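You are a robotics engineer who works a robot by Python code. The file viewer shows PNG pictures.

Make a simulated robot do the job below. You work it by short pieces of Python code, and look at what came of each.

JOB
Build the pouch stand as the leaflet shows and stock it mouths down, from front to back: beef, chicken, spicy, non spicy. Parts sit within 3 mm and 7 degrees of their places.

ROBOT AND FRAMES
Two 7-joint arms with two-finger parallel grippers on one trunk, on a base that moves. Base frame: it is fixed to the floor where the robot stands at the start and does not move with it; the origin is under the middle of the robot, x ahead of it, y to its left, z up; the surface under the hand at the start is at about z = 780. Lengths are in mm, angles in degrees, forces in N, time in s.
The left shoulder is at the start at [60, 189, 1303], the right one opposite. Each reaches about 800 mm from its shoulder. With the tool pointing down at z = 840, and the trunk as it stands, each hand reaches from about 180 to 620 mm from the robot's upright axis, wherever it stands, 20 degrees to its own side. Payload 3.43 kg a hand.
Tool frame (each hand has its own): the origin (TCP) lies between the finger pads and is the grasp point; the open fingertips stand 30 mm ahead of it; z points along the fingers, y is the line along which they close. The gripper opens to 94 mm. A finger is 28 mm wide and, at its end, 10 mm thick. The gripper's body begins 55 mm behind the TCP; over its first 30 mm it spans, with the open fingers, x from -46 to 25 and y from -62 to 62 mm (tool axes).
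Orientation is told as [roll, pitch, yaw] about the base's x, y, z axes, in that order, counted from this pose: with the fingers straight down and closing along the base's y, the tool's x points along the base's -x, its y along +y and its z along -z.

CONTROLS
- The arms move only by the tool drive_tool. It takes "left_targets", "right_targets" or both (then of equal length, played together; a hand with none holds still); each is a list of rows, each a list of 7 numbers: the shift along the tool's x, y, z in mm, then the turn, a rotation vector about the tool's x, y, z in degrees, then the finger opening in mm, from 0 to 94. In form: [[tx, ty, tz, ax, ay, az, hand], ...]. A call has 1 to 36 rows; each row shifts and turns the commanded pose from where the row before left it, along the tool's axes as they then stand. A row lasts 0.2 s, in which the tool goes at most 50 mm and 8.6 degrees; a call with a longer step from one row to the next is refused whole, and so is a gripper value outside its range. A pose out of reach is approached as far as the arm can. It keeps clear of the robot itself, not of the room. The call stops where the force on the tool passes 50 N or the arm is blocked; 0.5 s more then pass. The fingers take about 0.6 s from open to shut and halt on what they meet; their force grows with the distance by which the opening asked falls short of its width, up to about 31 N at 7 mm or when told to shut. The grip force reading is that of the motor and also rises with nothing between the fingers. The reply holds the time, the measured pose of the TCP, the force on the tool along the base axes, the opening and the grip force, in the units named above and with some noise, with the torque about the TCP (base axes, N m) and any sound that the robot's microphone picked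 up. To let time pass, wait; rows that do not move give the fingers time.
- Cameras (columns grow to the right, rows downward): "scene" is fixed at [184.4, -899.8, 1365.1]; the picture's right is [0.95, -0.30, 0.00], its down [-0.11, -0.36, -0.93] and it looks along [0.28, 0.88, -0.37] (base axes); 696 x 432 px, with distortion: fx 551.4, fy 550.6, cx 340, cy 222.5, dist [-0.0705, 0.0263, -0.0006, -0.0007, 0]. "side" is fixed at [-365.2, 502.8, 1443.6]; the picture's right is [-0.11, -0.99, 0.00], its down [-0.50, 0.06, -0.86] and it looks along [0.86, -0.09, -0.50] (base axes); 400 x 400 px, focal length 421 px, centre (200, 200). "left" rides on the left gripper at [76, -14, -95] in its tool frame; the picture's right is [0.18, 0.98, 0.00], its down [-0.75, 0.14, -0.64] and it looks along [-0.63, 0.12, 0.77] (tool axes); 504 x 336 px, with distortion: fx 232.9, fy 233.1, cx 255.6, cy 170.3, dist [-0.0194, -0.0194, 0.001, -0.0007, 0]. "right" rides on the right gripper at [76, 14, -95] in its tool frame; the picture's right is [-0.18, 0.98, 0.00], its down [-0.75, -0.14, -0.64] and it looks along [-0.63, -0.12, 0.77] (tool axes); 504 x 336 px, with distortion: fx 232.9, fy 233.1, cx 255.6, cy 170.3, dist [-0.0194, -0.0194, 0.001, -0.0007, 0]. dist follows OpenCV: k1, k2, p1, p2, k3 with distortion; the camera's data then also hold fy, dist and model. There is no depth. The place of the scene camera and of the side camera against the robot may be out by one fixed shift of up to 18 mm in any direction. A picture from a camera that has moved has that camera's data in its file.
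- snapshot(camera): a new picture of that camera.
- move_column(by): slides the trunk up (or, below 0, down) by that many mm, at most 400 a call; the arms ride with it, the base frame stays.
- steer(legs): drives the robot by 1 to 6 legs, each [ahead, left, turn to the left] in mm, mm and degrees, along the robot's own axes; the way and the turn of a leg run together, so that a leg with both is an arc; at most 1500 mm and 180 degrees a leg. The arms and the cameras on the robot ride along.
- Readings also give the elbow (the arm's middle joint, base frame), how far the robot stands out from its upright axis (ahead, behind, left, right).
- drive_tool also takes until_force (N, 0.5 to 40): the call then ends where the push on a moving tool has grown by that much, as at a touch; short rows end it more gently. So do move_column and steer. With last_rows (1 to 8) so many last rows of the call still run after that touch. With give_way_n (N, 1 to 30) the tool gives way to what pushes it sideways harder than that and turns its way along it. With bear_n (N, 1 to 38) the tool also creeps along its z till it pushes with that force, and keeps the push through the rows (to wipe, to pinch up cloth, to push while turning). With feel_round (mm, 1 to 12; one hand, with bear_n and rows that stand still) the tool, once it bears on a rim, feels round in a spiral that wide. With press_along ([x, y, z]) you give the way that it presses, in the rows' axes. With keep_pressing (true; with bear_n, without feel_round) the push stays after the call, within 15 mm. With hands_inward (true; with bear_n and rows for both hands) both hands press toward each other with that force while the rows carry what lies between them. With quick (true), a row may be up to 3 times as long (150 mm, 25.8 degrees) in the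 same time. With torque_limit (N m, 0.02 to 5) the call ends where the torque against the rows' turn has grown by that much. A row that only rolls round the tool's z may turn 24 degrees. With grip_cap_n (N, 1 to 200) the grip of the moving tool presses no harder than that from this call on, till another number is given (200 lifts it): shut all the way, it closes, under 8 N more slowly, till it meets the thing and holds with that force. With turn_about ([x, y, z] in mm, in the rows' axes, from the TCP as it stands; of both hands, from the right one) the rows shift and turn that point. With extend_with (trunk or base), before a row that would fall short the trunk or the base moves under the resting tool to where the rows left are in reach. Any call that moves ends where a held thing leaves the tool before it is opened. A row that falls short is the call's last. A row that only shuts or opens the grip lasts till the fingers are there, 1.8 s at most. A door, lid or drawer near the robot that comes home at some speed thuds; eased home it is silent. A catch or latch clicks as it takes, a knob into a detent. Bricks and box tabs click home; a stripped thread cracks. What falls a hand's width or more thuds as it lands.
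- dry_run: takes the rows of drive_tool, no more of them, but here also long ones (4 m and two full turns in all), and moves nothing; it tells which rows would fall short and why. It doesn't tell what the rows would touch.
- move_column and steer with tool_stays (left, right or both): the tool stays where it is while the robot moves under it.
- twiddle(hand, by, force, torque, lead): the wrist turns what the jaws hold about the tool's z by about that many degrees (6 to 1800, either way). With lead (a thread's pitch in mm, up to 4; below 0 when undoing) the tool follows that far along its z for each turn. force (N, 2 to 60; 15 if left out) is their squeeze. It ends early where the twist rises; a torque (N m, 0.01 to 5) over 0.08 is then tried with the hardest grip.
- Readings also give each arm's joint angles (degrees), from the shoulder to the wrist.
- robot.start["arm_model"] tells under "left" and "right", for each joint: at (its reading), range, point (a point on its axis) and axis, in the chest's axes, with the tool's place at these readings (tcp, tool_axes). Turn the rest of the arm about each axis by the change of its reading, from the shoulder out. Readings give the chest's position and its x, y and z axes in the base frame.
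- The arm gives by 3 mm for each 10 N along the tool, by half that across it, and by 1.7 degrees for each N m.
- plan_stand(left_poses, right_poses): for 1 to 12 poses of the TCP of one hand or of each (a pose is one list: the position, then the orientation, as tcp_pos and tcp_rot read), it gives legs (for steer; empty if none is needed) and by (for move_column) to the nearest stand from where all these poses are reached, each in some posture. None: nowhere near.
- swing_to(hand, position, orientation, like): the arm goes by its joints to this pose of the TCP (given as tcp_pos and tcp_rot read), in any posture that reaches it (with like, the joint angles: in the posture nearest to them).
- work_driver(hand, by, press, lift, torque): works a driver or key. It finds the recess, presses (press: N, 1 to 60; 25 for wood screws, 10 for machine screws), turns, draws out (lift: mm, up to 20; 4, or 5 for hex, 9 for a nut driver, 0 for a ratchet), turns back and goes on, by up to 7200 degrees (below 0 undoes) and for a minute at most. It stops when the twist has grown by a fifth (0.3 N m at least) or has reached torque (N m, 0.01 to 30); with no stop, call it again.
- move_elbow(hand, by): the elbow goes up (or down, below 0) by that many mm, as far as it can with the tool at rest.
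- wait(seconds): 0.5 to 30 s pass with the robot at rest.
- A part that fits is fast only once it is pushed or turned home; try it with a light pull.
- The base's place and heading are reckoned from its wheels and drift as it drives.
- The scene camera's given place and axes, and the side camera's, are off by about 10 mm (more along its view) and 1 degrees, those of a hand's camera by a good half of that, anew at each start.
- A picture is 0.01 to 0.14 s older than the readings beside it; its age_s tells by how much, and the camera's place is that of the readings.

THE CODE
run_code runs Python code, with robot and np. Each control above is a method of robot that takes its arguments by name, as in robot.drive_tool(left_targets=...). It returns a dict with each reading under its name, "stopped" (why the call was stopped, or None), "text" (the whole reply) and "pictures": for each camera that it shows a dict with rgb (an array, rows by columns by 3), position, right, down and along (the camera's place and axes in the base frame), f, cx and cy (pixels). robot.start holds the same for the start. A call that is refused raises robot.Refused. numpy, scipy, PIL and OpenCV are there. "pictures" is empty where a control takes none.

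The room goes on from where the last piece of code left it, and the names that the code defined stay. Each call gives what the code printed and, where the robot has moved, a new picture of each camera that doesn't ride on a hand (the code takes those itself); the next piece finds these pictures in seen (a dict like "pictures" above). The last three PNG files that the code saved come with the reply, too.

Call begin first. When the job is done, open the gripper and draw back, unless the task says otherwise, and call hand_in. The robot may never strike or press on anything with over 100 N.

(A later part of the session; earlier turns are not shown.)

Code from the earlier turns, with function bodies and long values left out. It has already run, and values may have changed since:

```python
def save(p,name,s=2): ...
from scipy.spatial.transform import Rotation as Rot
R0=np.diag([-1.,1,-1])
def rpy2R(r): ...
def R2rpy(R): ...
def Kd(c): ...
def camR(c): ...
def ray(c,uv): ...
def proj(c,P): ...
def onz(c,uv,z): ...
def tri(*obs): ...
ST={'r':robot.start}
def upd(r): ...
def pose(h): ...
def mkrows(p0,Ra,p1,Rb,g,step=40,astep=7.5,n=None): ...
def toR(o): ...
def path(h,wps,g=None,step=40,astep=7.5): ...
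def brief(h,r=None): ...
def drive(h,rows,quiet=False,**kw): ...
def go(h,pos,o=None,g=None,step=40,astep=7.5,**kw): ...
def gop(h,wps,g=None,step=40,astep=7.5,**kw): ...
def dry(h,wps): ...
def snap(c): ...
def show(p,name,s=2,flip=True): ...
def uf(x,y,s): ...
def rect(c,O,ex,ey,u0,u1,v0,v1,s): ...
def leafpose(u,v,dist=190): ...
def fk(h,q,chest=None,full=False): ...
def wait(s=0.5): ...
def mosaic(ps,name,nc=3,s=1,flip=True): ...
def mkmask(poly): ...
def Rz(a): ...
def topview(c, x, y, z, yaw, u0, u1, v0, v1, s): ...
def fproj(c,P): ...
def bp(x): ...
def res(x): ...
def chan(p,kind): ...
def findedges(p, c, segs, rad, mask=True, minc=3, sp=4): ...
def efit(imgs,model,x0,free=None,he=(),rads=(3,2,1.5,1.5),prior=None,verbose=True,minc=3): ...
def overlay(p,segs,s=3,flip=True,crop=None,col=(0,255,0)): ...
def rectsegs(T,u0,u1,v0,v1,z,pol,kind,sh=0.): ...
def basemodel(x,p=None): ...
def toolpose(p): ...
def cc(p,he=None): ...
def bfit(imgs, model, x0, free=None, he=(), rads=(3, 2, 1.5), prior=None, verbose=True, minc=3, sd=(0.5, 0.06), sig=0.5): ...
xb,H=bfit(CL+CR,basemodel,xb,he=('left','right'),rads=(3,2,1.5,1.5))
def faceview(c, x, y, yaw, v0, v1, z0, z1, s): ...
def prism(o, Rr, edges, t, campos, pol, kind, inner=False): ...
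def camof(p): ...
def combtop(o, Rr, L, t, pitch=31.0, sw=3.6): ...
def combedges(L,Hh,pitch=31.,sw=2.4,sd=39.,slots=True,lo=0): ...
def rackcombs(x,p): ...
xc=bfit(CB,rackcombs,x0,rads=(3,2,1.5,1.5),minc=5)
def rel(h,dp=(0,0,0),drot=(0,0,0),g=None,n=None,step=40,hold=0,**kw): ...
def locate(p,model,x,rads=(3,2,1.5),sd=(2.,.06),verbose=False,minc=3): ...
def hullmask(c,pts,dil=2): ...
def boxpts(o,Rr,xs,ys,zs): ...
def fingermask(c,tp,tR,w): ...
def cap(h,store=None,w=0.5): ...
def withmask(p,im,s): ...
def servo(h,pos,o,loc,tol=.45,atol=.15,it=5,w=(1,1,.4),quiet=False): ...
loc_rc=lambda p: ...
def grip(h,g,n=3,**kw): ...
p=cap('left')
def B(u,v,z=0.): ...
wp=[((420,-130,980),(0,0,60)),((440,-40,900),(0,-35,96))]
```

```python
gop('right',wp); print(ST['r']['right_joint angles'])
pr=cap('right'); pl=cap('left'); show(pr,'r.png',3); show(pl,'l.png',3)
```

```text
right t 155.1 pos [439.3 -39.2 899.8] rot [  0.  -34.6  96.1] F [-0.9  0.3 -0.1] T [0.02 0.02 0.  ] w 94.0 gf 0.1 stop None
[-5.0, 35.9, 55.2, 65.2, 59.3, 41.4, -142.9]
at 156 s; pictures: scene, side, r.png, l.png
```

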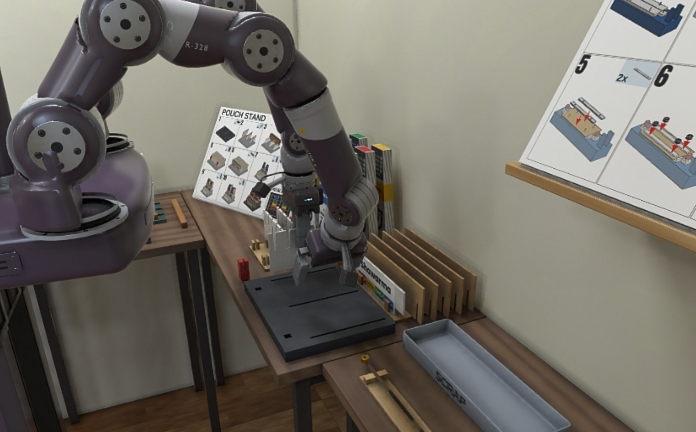

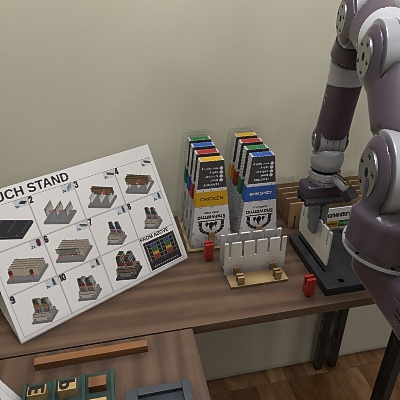

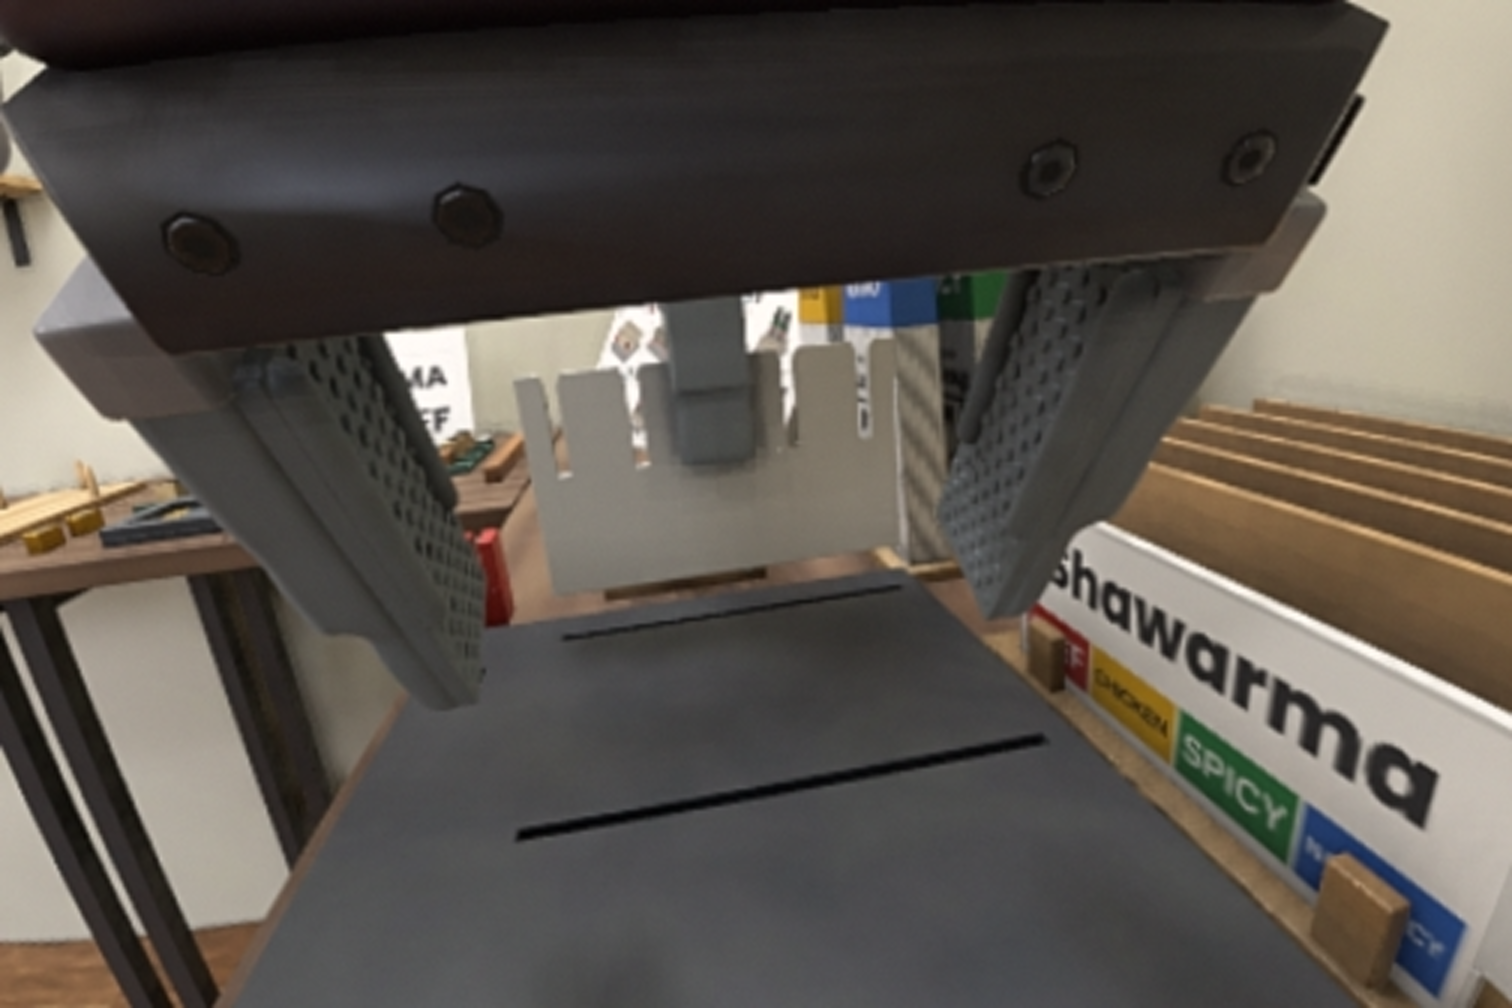

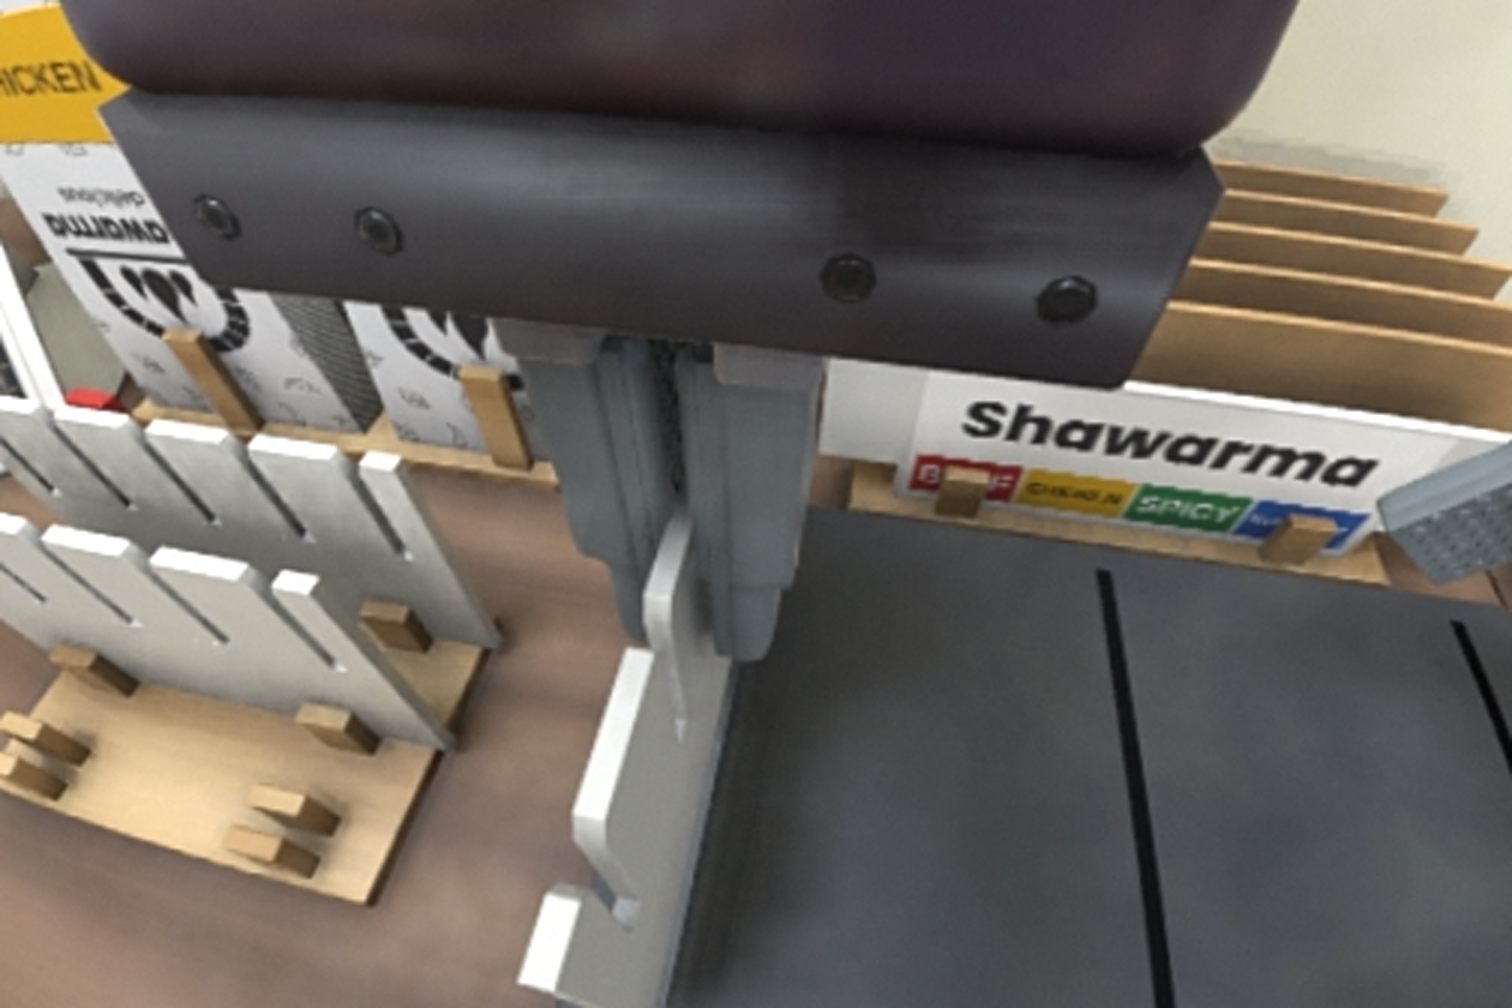

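```python
CL_,CT_,CP_=150.2,4.1,31.45
def T6(x):  # x: u,v,z (base-plate frame), rx,ry,rz
    return B(*x[:3]),Rz(xb[3])@Rot.from_euler('xyz',x[3:6],degrees=True).as_matrix()
def to6(o,Rr): return np.r_[Rz(-xb[3])@(o-xb[:3]),Rot.from_matrix(Rz(-xb[3])@Rr).as_euler('xyz',degrees=True)]
def combmodel(x,p):
    # origin: bottom centre
    o,Rr=T6(x); Hh=x[6]; top=o+Rr[:,2]*Hh; cl=Rr.T@(camof(p)-o); sg=[]
    if abs(cl[1])<60:
        sg+=combtop(top,Rr,CL_,CT_,CP_)
        sg+=prism(o,Rr,[(-70,0,70,0,(0,-1))],CT_,camof(p),1,'b')
    else:
        e=[(-70,-Hh,70,-Hh,(0,-1)),(-CL_/2,-Hh+4,-CL_/2,-3,(-1,0)),(CL_/2,-Hh+4,CL_/2,-3,(1,0))]
        for k in(-2,-1,1,2): e+=[(k*CP_-2.4,-36,k*CP_-2.4,-6,(1,0)),(k*CP_+2.4,-36,k*CP_+2.4,-6,(-1,0))]
        for a,b in[(-73,-68),(-57,-37),(-26,-17),(17,26),(37,57),(68,73)]: e.append((a,0,b,0,(0,1)))
        sg+=prism(top,Rr,e,CT_,camof(p),0,'b')
    return sg
def basemodel2(x,p=None): return [s[:5] if i<12 else s for i,s in enumerate(basemodel(x))]
def locbase(p,occl=(),model=basemodel,**kw):
    m0=p['mask']; m=m0.copy()
    for pts in occl: m|=hullmask(cc(p),pts,1)
    p['mask']=m; r=locate(p,model,xb,**kw); p['mask']=m0; return r
def combbox(x):
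    o,Rr=T6(x); return boxpts(o,Rr,np.linspace(-75,75,7),(-2,2),(0,x[6]))
def fitcomb(ps,x0,free=range(6),verbose=True,extra=()):
    for p in ps: locbase(p,[combbox(x0)]+list(extra),verbose=False); p.pop('_cp',None)
    return bfit(ps,combmodel,x0,free=free,sd=(.01,.001),prior=[3,3,3,.3,1,1,3],rads=(3,2,1.5),verbose=verbose)
tp,tR=locbase(pl,[combbox([0,118,20,0,0,0,90])]); tl=to6(tp,tR@R0); print('tool',tl,pl['d'])
x0=np.r_[to6(tp+tR@[0,0,79.5],tR@R0),90]; print(x0)
xcb=fitcomb([pl,pr],x0,range(7)); print(pr['d'])
o,Rr=T6(xcb); print('in tool',tR.T@(o-tp),Rot.from_matrix((tR@R0).T@Rr).as_euler('xyz',degrees=True))
save(overlay(pr,basemodel(xb)+combmodel(xcb,pr),5,crop=(150,90,370,300)),'r.png',1)
save(overlay(pl,basemodel(xb)+combmodel(xcb,pl),4,crop=(150,150,504,336)),'l.png',1)
```

```text
tool [ -0.87 118.08 101.26  -0.01  -0.1   -0.06] [-1.04  0.79 -0.05 -0.03  0.01  0.04]
[ -0.73 118.06  21.76  -0.01  -0.1   -0.06  90.  ]
 n [60, 109] mad [0.1  0.51]
 x [  0.22 117.93  20.58  -0.03  -0.27   0.07  89.94]
 sd [0.2  0.12 0.19 0.07 0.16 0.12 0.28]
[ 0.45 -0.28  0.18 -0.04  0.04  0.01]
in tool [-0.95 -0.13 80.68] [-0.02 -0.17  0.13]
at 156 s; pictures: r.png, l.png
```

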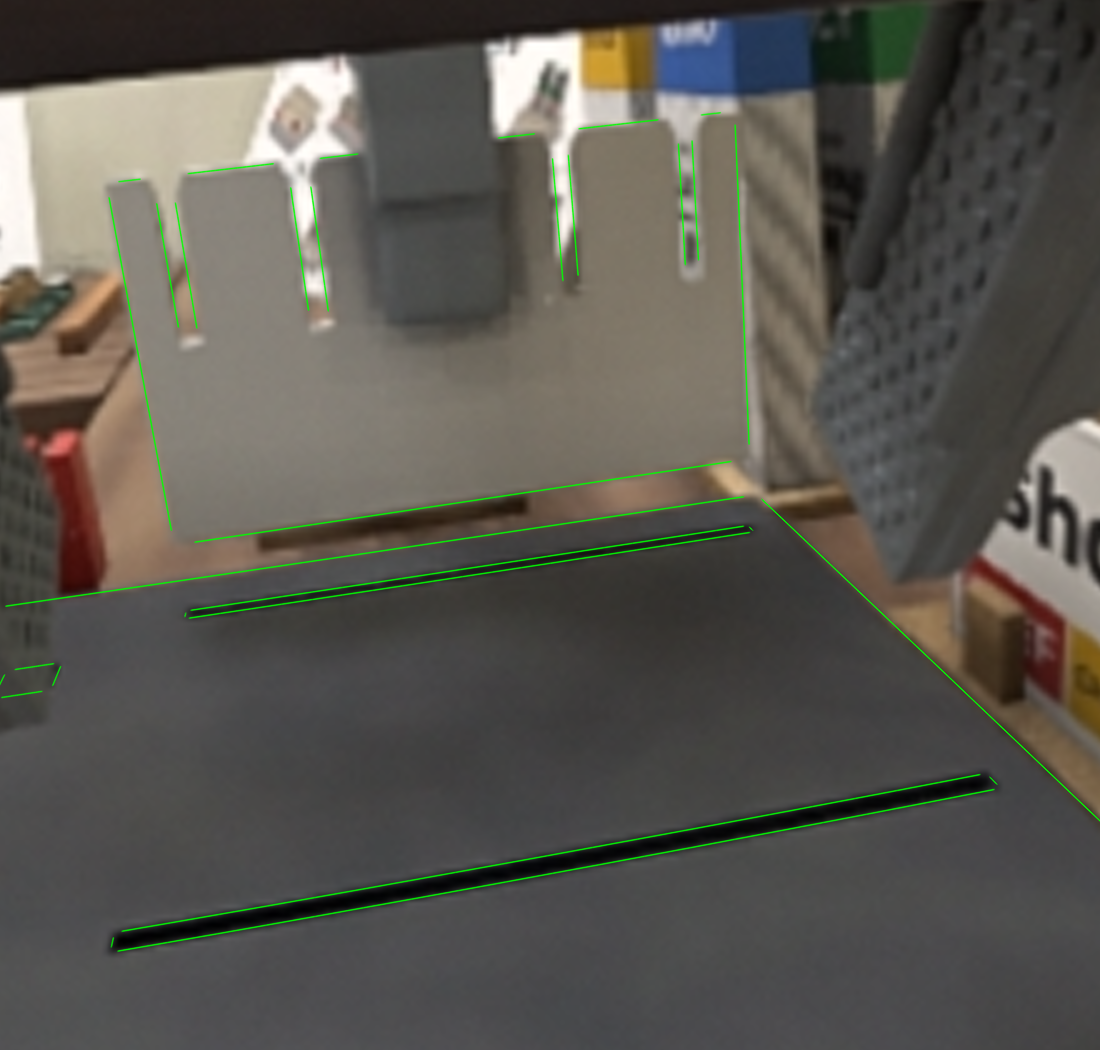

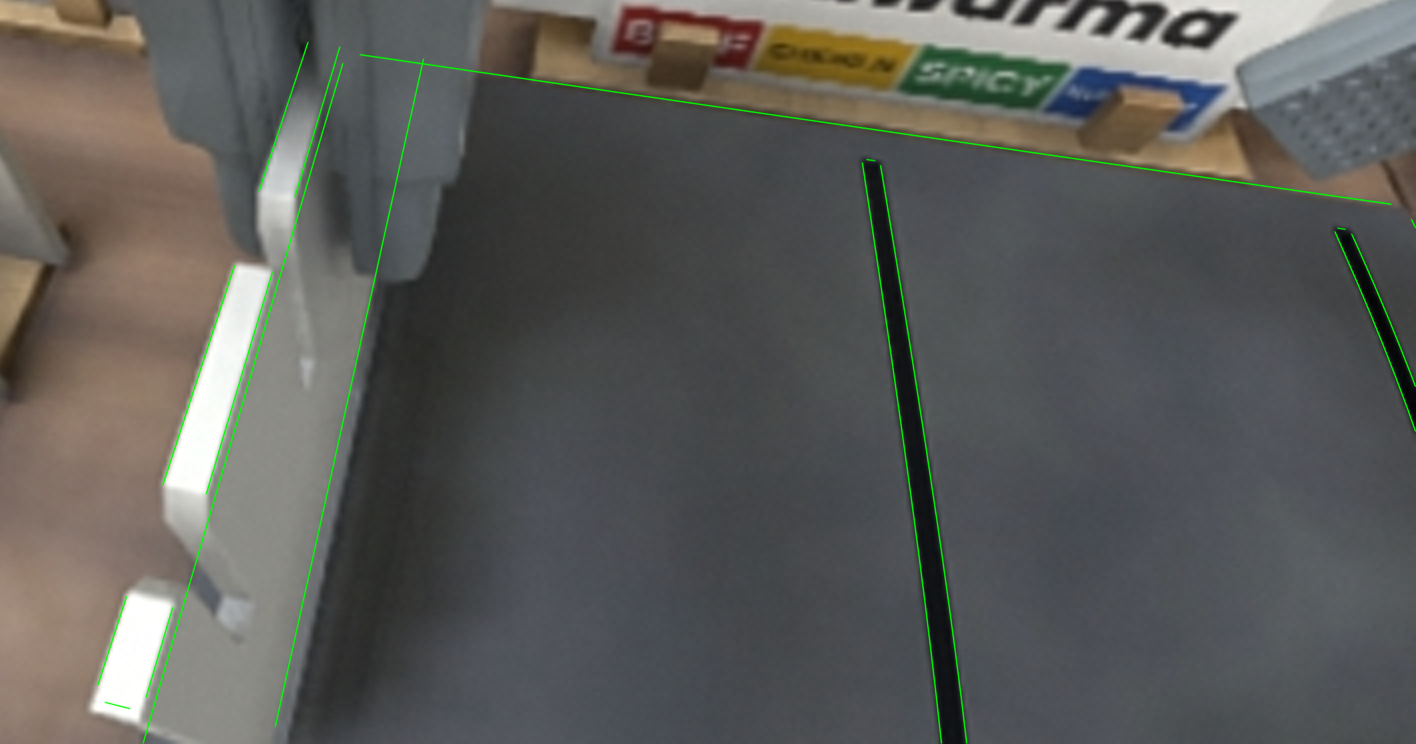

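```python
def toolsegs(p,segs):
    tp,tR=toolpose(p); return [(tp+tR@np.array(a,float),tp+tR@np.array(b,float)) for a,b in segs]
segs=[((-70,-2,80),(75,-2,80)),((-70,2,80),(75,2,80)),((-70,-2,-10),(75,-2,-10)),((-70,2,-10),(75,2,-10)),((75,-2,-10),(75,-2,80)),((60.5,-2,29),(65.3,-2,29)),((60.5,2,29),(65.3,2,29))]
a=overlay(p,toolsegs(p,segs),6,crop=(160,200,280,336)); b=overlay(pl,toolsegs(pl,segs),6,crop=(160,200,280,336))
mosaic([a,b],'m.png',2)
print(combmodel(xcb,pl)[-1],camof(pl))
```

```text
(array([367.63, 121.89, 821.04]), array([506.85, 136.69, 821.7 ]), array([-0.,  0.,  1.]), 1, 'b') [361.16 100.15 999.29]
at 156 s; pictures: m.png
```

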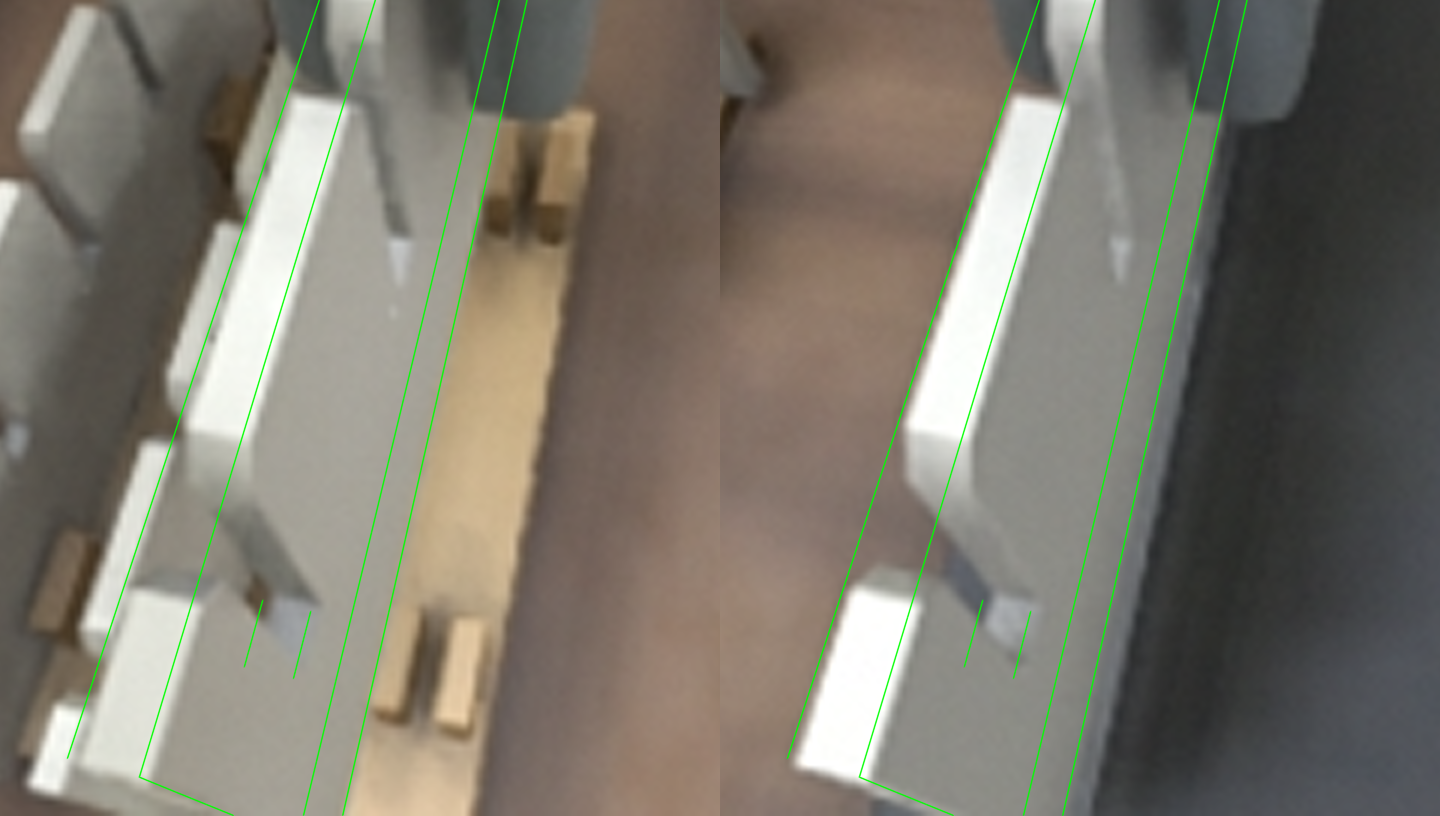

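```python
def relB(h,d=(0,0,0),dr=(0,0,0),about=None,**kw):
    # shift/turn in base-plate axes, about a world point
    Rb=Rz(xb[3]); dp=Rb@np.array(d,float); drot=Rb@np.array(dr,float)
    if about is not None:
        p,_=pose(h); dp=dp+Rot.from_rotvec(drot,degrees=True).apply(p-about)-(p-about)
    return rel(h,dp,drot,**kw)
def meas_comb(x0,extra=(),verbose=False):
    global pl,pr
    pl=cap('left'); pr=cap('right',w=0); x=fitcomb([pl,pr],x0,verbose=verbose,extra=extra); print('  comb',x); return x
relB('left',(-.2,0,-17.5),(0,.25,0),about=T6(xcb)[0],step=6)
xcb=meas_comb([0,118,3,0,0,0,90],verbose=True)
save(overlay(pr,combmodel(xcb,pr),5,crop=(150,90,370,300)),'r.png',1)
save(overlay(pl,basemodel2(xb)+combmodel(xcb,pl),6,crop=(160,200,280,336)),'l.png',1)
```

```text
left t 157.1 pos [434.7 130.9 883.3] rot [ 0.  -0.1  5.9] F [ 0.5  0.3 -0.1] T [ 0.02  0.03 -0.01] w 7.4 gf 31.0 stop None
 n [62, 103] mad [0.1  0.39]
 x [ -0.17 116.99   3.44  -0.53  -0.47   0.01  90.  ]
 sd [0.19 0.11 0.14 0.06 0.14 0.11]
  comb [ -0.17 116.99   3.44  -0.53  -0.47   0.01  90.  ]
at 158 s; pictures: scene, side, r.png, l.png
```

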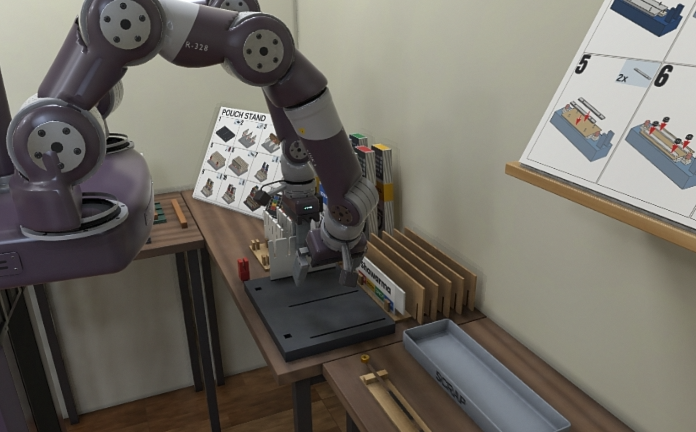

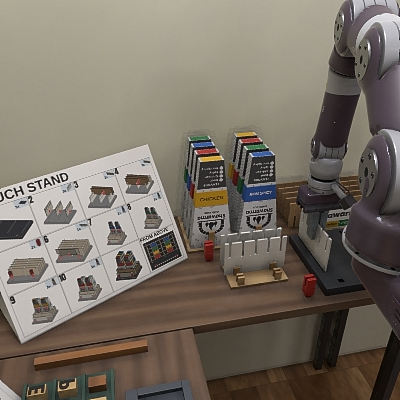

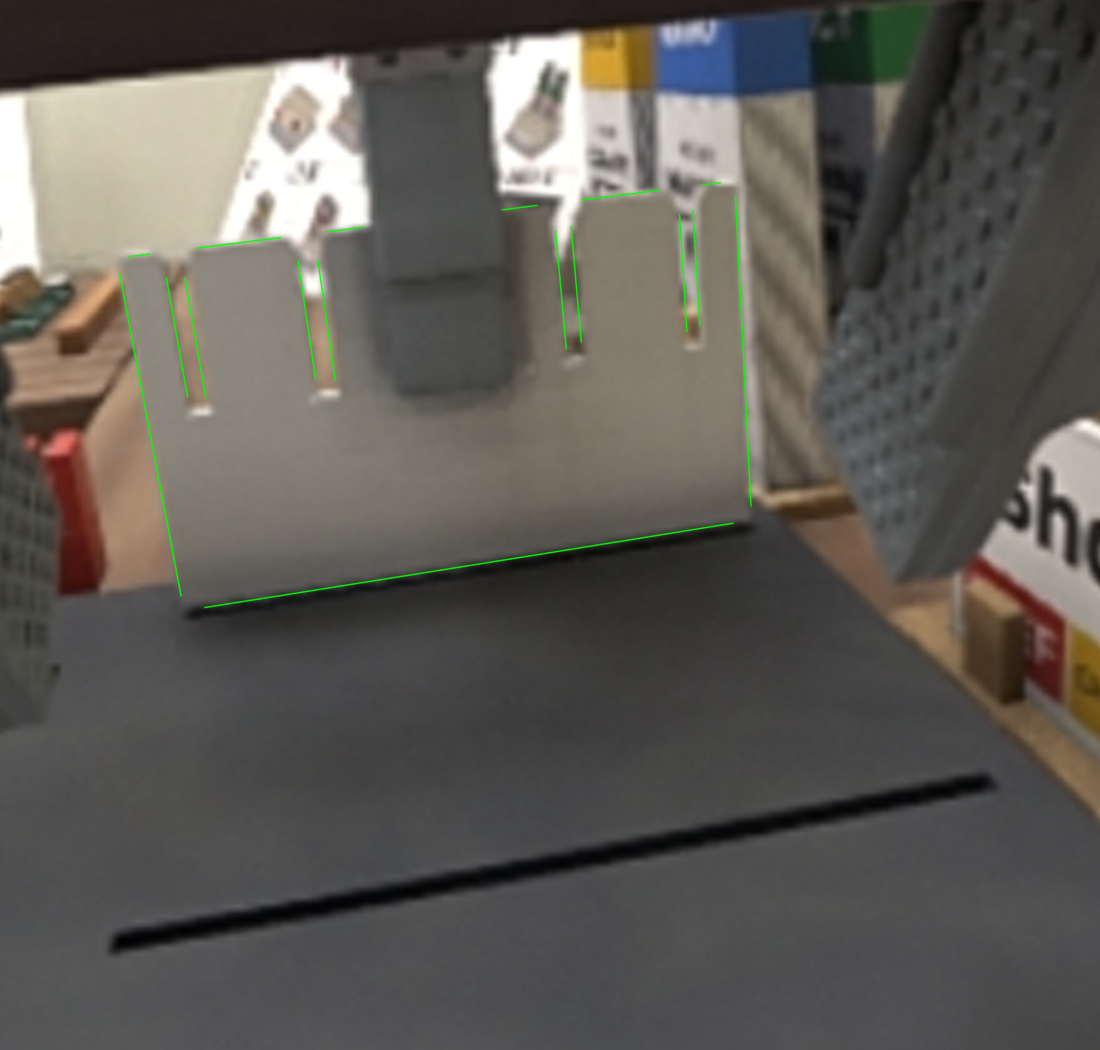

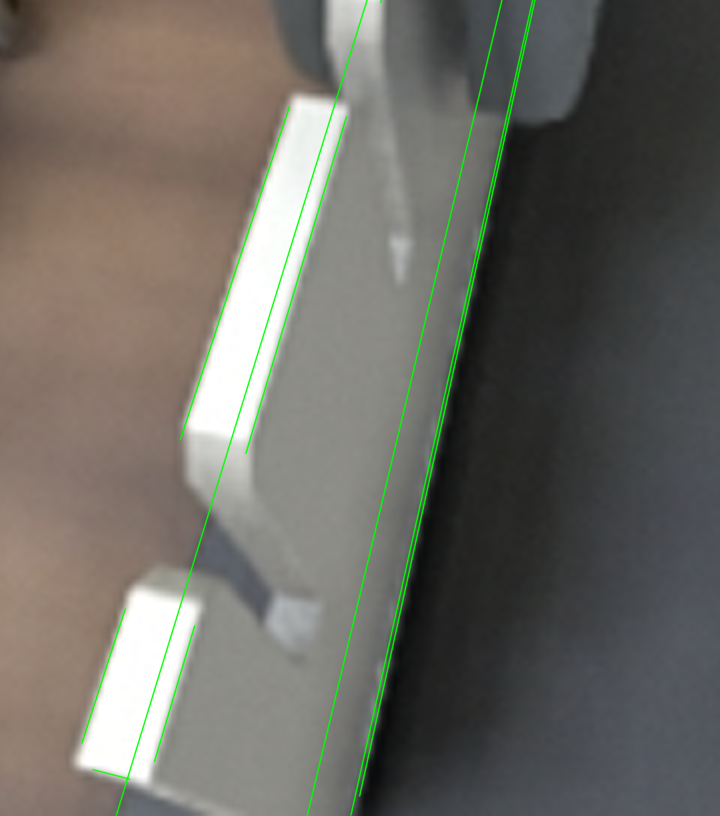

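```python
def inhand_model(x,p):
    tp,tR=toolpose(p); Rr=tR@R0@Rot.from_euler('xyz',x[3:6],degrees=True).as_matrix(); o=tp+tR@x[:3]
    return combmodel(np.r_[to6(o,Rr),x[6]],p)
def inhand(p,x0,model=inhand_model,prior=[1,1,.3,.7,.2,.5,1]):
    p['d']=np.zeros(6); p.pop('_cp',None)
    return bfit([p],model,x0,free=range(6),sd=(.01,.001),prior=prior,rads=(2.5,1.5,1.2))
def held6(tp,tR,ih): return to6(tp+tR@ih[:3],tR@R0@Rot.from_euler('xyz',ih[3:6],degrees=True).as_matrix())
ih=inhand(p,[-.5,0,80.5,0,0,0,90])
tp,tR=toolpose(pl); print(to6(tp,tR@R0),held6(tp,tR,ih))
```

```text
n [58] mad [0.22]
 x [-0.07 -0.03 80.58  0.17 -0.07  0.08 90.  ]
 sd [0.32 0.13 0.29 0.1  0.19 0.15]
[ -0.82 118.07  83.8    0.01  -0.08  -0.02] [ -0.65 118.06   3.22   0.18  -0.15   0.06]
at 158 s; pictures: none, as the robot has not moved
```

```python
relB('left',(.3,0,-9),step=2,until_force=5)
pl=cap('left'); tp,tR=locbase(pl,[combbox([0,118,0,0,0,0,90])]); print(held6(tp,tR,ih)); brief('left')
```

```text
left t 158.9 pos [437.3 131.3 875.9] rot [0.  0.  5.9] F [ 0.2 -0.4 -0.8] T [-0.01  0.08 -0.01] w 7.4 gf 30.6 stop None
[  2.31 117.29  -6.76   0.18  -0.16   0.01]
left t 159.4 pos [437.2 131.4 876.1] rot [ 0.  -0.1  5.9] F [ 0.  -0.2 -0.7] T [-0.01  0.02  0.01] w 7.4 gf 30.8 stop None
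at 159 s; pictures: scene, side
```

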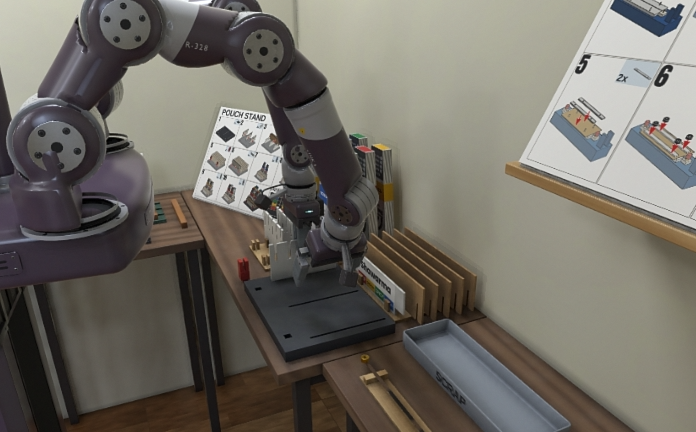

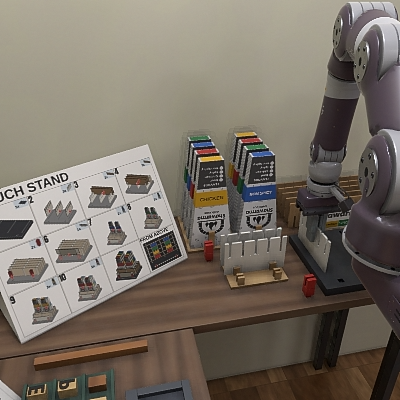

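```python
relB('left',(0,0,-14),step=1.5,until_force=6)
pr=cap('right'); brief('left')
locbase(pr,[combbox([0,118,0,0,0,0,90])])
save(overlay(pr,combmodel([0,118,-12,0,0,0,90],pr),5,crop=(150,90,370,300)),'r.png',1)
```

```text
left t 161.0 pos [436.9 131.2 872.2] rot [-0.2  0.1  5.8] F [-0.4  1.7  0.2] T [ 0.01 -0.01  0.02] w 7.4 gf 31.0 stop stopped in row 5 (left hand): the force on the tool changed by as much as was asked; the commanded pose now lies on the row's line, as far along as the tool got
left t 161.5 pos [436.9 131.2 872.1] rot [-0.2  0.1  5.8] F [ 0.4 -0.9 -0.6] T [-0.02 -0.04 -0.01] w 7.4 gf 31.5 stop None
at 162 s; pictures: scene, side, r.png
```

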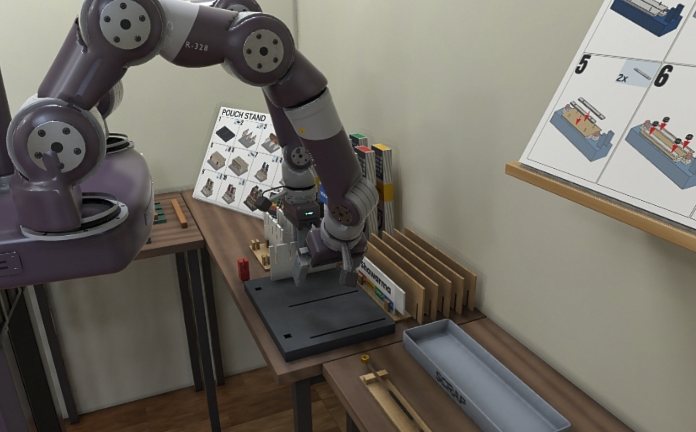

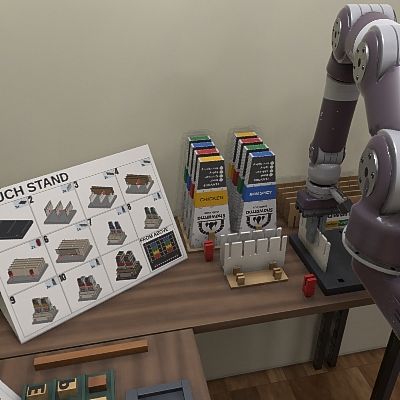

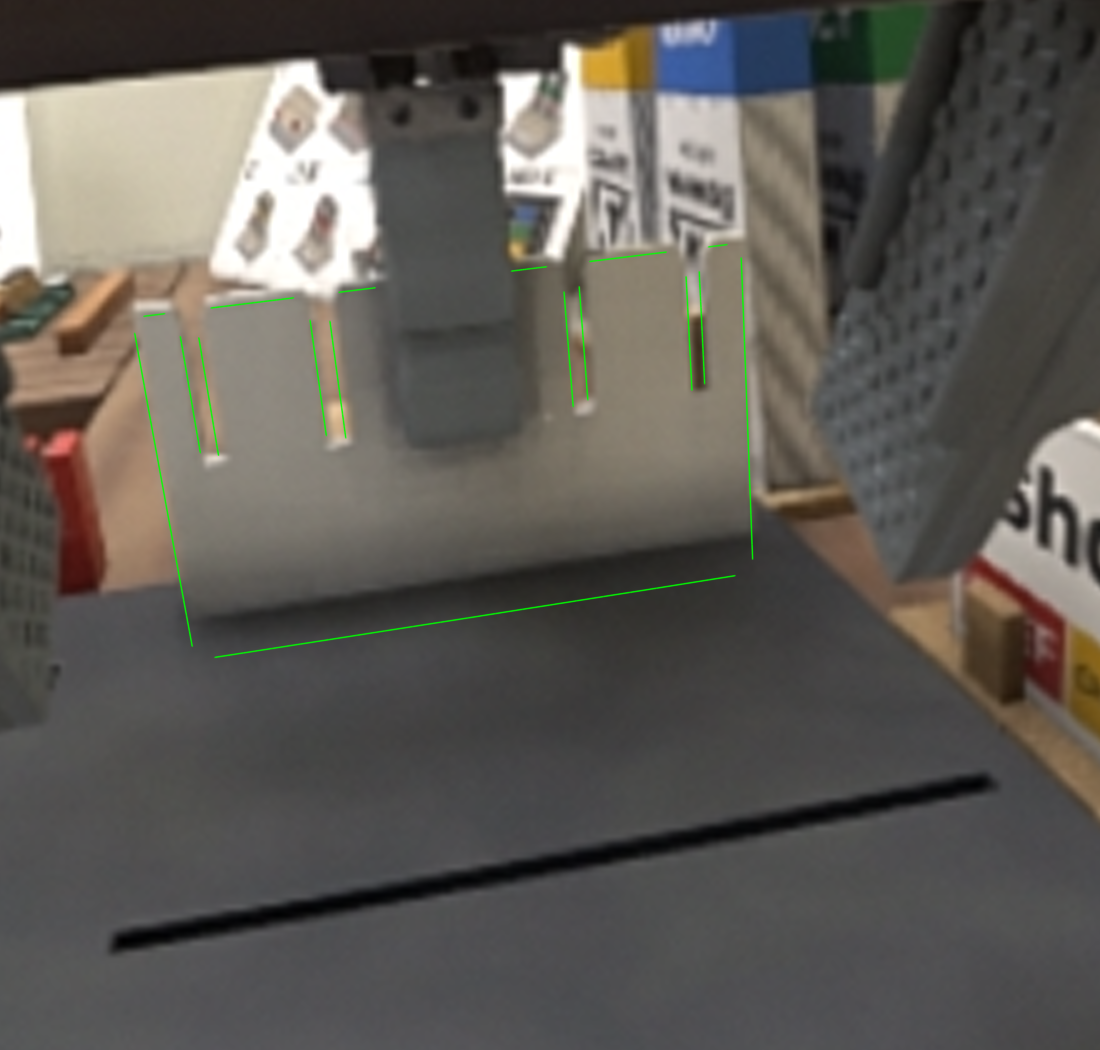

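```python
relB('left',(0,0,-6),step=1,until_force=12)
grip('left',20,4)
relB('left',(0,0,60),step=15)
pr=cap('right'); pl=cap('left'); 
xs=fitcomb([pl,pr],[0,118,-10,0,0,0,90])
save(overlay(pr,combmodel(xs,pr),5,crop=(150,90,370,300)),'r.png',1); show(pl,'l.png',2)
```

```text
left t 163.2 pos [436.9 130.9 872.1] rot [-0.2  0.1  5.8] F [0.6 0.1 0.8] T [0.   0.03 0.  ] w 7.4 gf 31.1 stop stopped in row 6 (left hand): the force on the tool changed by as much as was asked; the commanded pose now lies on the row's line, as far along as the tool got
left t 164.4 pos [438.5 131.1 870.5] rot [-0.2  0.1  5.8] F [ 0.2 -0.2 -0.3] T [ 0.   -0.01  0.01] w 20.5 gf 0.1 stop None
left t 165.7 pos [437.9 129.9 931.7] rot [-0.2  0.   5.8] F [-0.2 -0.5  0.5] T [0.03 0.02 0.02] w 20.5 gf 0.0 stop None
 n [36, 95] mad [0.14 0.63]
 x [  0.3  119.09  -8.31   0.61   0.2    0.02  90.  ]
 sd [0.24 0.11 0.23 0.14 0.21 0.17]
at 167 s; pictures: scene, side, r.png, l.png
```

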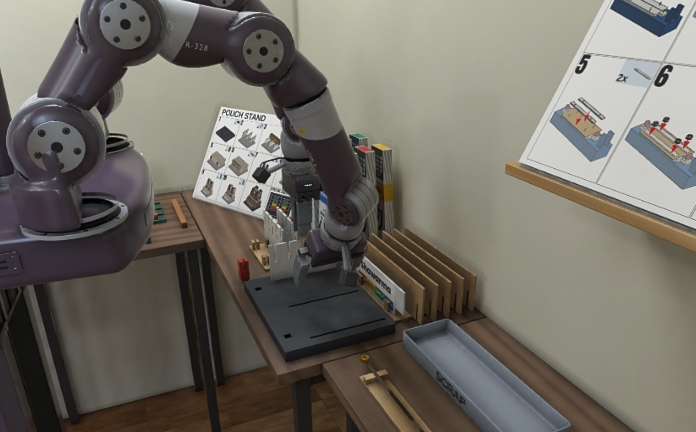

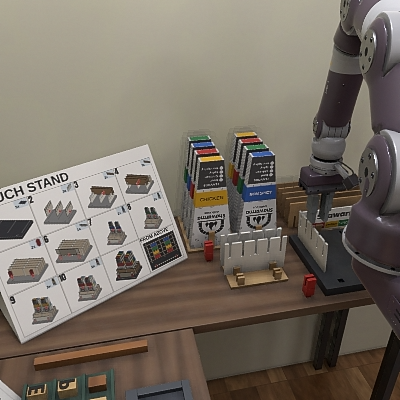

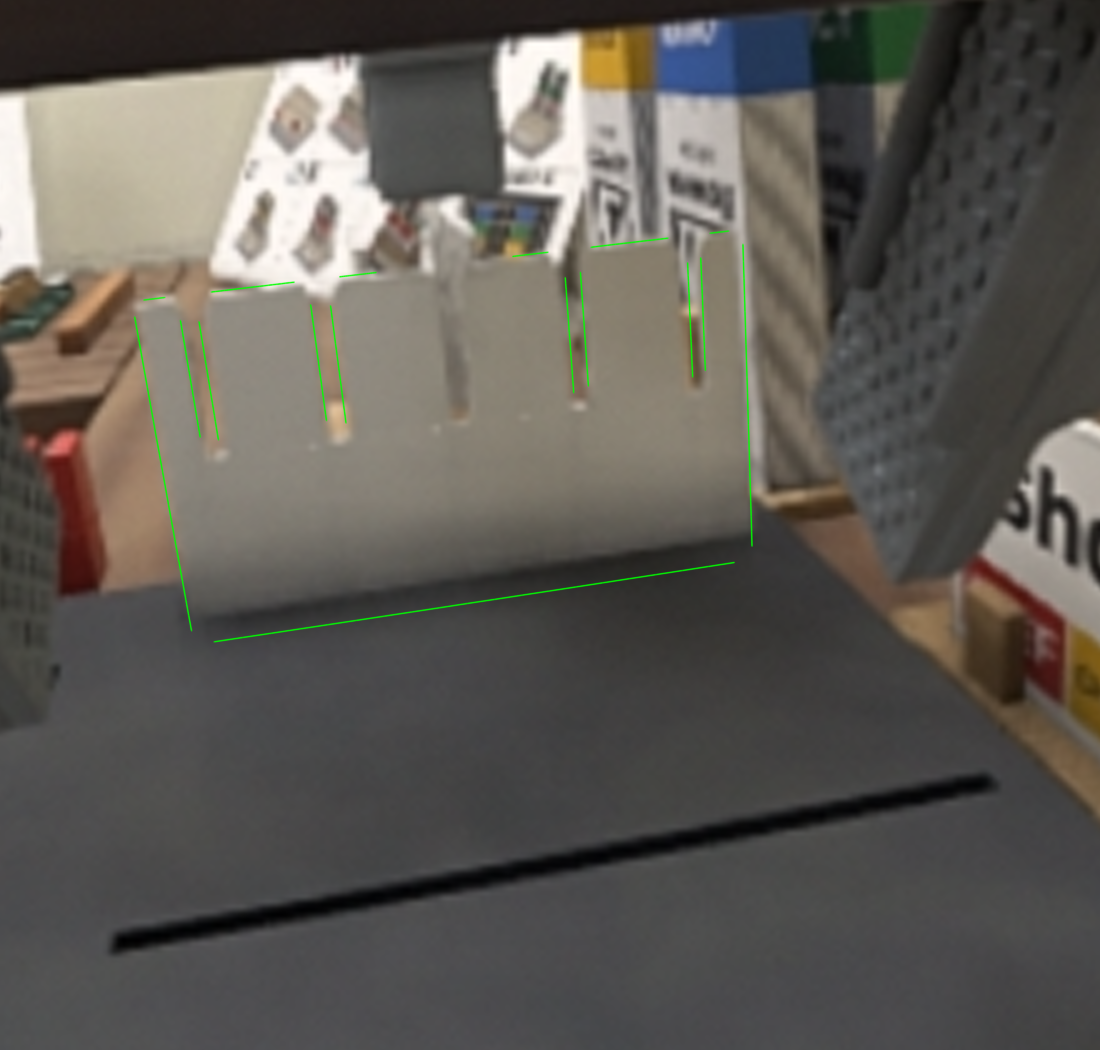

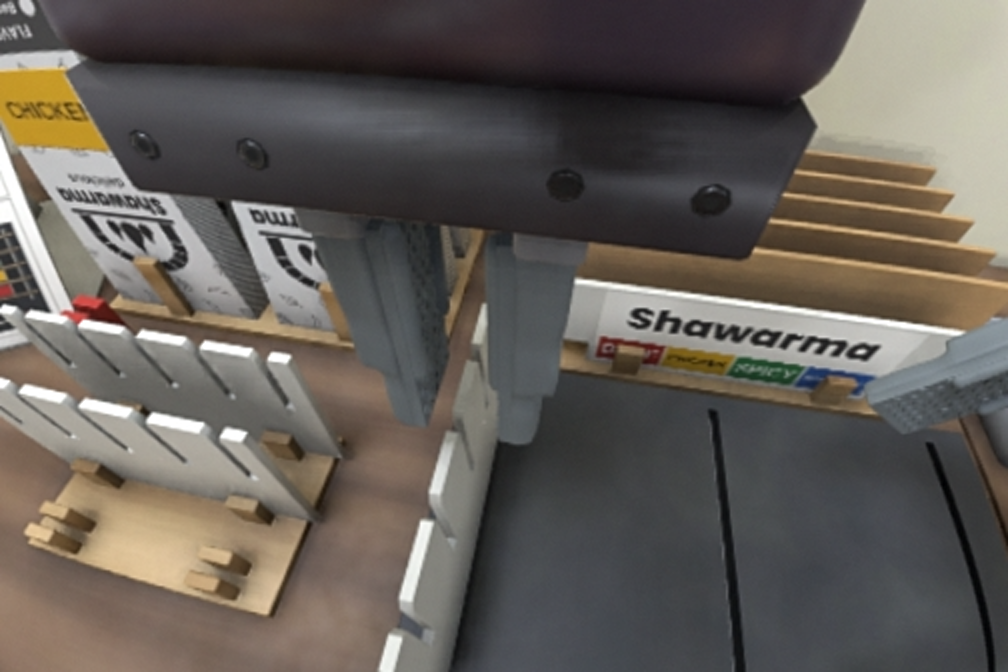

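```python
relB('right',(0,-118,0))
def rackmodel(ks):
    def m(x,p):
        L,t,z,pitch=x[9:13]; sg=[]
        for k in ks:
            o=np.array([x[3*k],x[3*k+1],z]); sg+=combtop(o,Rz(x[3*k+2]),L,t,pitch)
            for s_ in(-1,1):
                for j in range(-2,3):
                    if (j*pitch+s_*4.6-(Rz(x[3*k+2]).T@(camof(p)-o))[0])*s_<0:
                        f=lambda y:o+Rz(x[3*k+2])@np.array([j*pitch+s_*4.6,y,0]); sg.append((f(-1.2),f(1.2),Rz(x[3*k+2])[:,0]*s_,1,'b'))
        return sg
    return m
def pickcomb(k):
    c=xc[3*k:3*k+2]; m=rackmodel(range(k,3)); loc=lambda p:locate(p,m,xc,sd=(1.,.06))
    pz,_=pose('left')
    gop('left',[((pz[0],pz[1],975),None),((395,200,975),(0,0,-40)),((c[0]-10,c[1],970),(0,0,-84)),((*c,922),None)],g=16,step=30)
    servo('left',(*c,922),(0,0,-84),loc,tol=.7,atol=.35,it=3)
    r=rel('left',(0,0,-55),step=15,until_force=6); assert not r['stopped']
    p,e,er=servo('left',(*c,867),(0,0,-84),loc,tol=.6,atol=.35,it=3)
    return p,m
p,m=pickcomb(1); save(overlay(p,m(xc,p),2),'l.png',1)
```

```text
right t 168.3 pos [ 452.1 -156.4  899.4] rot [  0.  -34.7  96. ] F [-0.9 -0.8 -0.4] T [-0.01 -0.04 -0.01] w 94.0 gf 0.0 stop None
left t 172.2 pos [401.8 283.2 920.7] rot [ -0.2  -0.1 -83.9] F [0.5 0.  0.8] T [-0.02 -0.02  0.02] w 16.4 gf 0.0 stop None
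  err [ 1.28 -0.72  0.45] [ 0.08 -0.15 -0.13]
  err [-0.32 -1.47 -0.11] [ 0.08 -0.29 -0.19]
  err [ 0.33  0.32 -0.26] [-0.19  0.18  0.27]
left t 177.5 pos [403.7 283.9 866.4] rot [  0.2   0.1 -84.3] F [ 0.3 -0.9  0.2] T [ 0.01 -0.01  0.03] w 16.4 gf 0.1 stop None
  err [0.05 0.12 0.05] [-0.17  0.19  0.28]
at 178 s; pictures: scene, side, l.png
```

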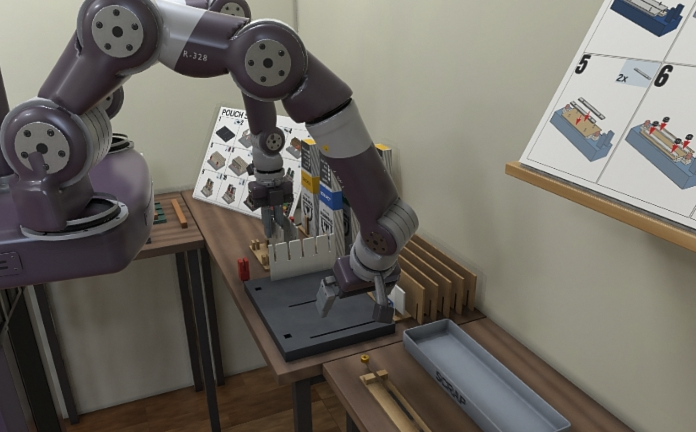

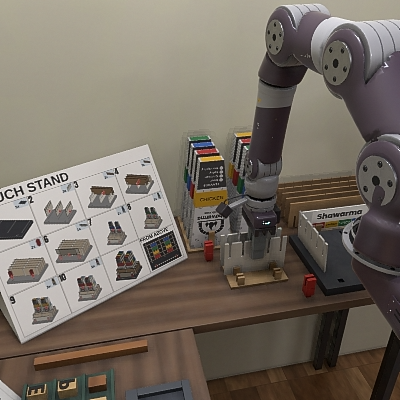

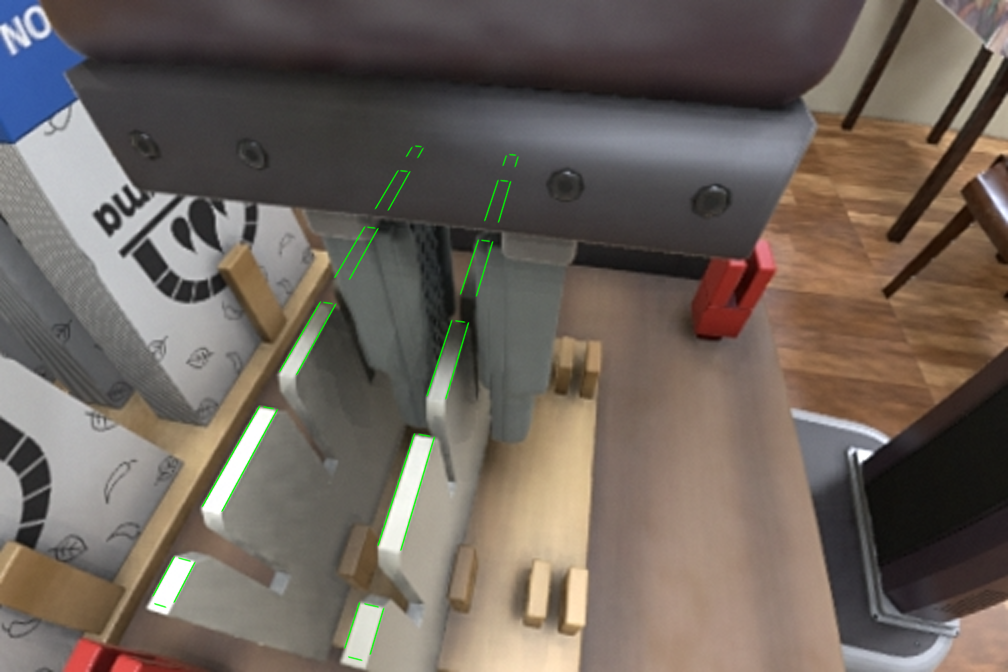

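```python
def carrycomb(v):
    global ih,ph
    grip('left',0,4)
    rel('left',(0,0,25),step=6,hold=1); rel('left',(0,0,95),step=20)
    pz,_=pose('left'); go('left',(375,pz[1]-10,985),None)
    ph=cap('left'); ih=inhand(ph,[-.3,0,80.5,0,0,0,90])
    gop('left',[((385,160,985),(0,0,-40)),(B(0,v,185),(0,0,6)),(B(0,v,100),(0,0,6))],step=30)
def lookcomb(v,z,extra,right=True):
    global pl,pr
    pl=cap('left'); tp,tR=locbase(pl,[combbox([0,v,z,0,0,0,90])]+extra,sd=(.8,.06)); xl=held6(tp,tR,ih); print('  by left ',xl,pl['d'][:3])
    if not right: return xl,None
    pr=cap('right',w=0); locbase(pr,[combbox(np.r_[xl,90])]+extra,sd=(.8,.06))
    xr=bfit([pr],combmodel,np.r_[xl,90],free=[0,2,4],sd=(.01,.001),prior=[3,3,3,.3,.3,1,3],verbose=False); print('  by right',xr,pr['d'][:3])
    return xl,xr
carrycomb(0)
ex1=[combbox([0,118,-10,0,0,0,90])]
xl,xr=lookcomb(0,20,ex1)
save(overlay(pr,basemodel(xb)+combmodel(xr,pr),5,crop=(150,90,370,300)),'r.png',1)
save(overlay(pl,basemodel2(xb)+combmodel(np.r_[xl,90],pl),3),'l.png',1)
```

```text
left t 179.1 pos [403.7 284.3 866.6] rot [  0.1   0.1 -84.3] F [0.6 0.6 0.3] T [0.01 0.   0.03] w 7.8 gf 30.9 stop None
left t 180.5 pos [403.9 281.2 891. ] rot [  0.1   0.1 -84.3] F [ 0.   0.9 -0.6] T [ 0.02 -0.02  0.02] w 7.8 gf 30.8 stop None
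left t 181.9 pos [402.8 282.6 987. ] rot [  0.1   0.2 -84.3] F [0.3 0.7 0.2] T [0.01 0.01 0.01] w 7.8 gf 30.8 stop None
left t 182.6 pos [375.9 271.  986.4] rot [  0.1   0.1 -84.3] F [-0.3 -0.1 -0.9] T [-0.02 -0.01  0.  ] w 7.8 gf 31.2 stop None
 n [58] mad [0.13]
 x [-0.3  -0.1  80.5   0.04 -0.02  0.13 90.  ]
 sd [1.   0.13 0.29 0.08 0.2  0.13]
left t 187.3 pos [449.9  15.2 901.4] rot [ 0.1 -0.3  6. ] F [ 0.1  0.7 -1.1] T [-0.02  0.01  0.02] w 7.8 gf 30.5 stop None
  by left  [ 2.55  0.98 19.46  0.15 -0.32  0.21] [ 0.92  0.41 -0.43]
  by right [ 1.66  0.98 19.9   0.15 -0.42  0.21 90.  ] [-0.57 -1.39 -0.51]
at 188 s; pictures: scene, side, r.png, l.png
```

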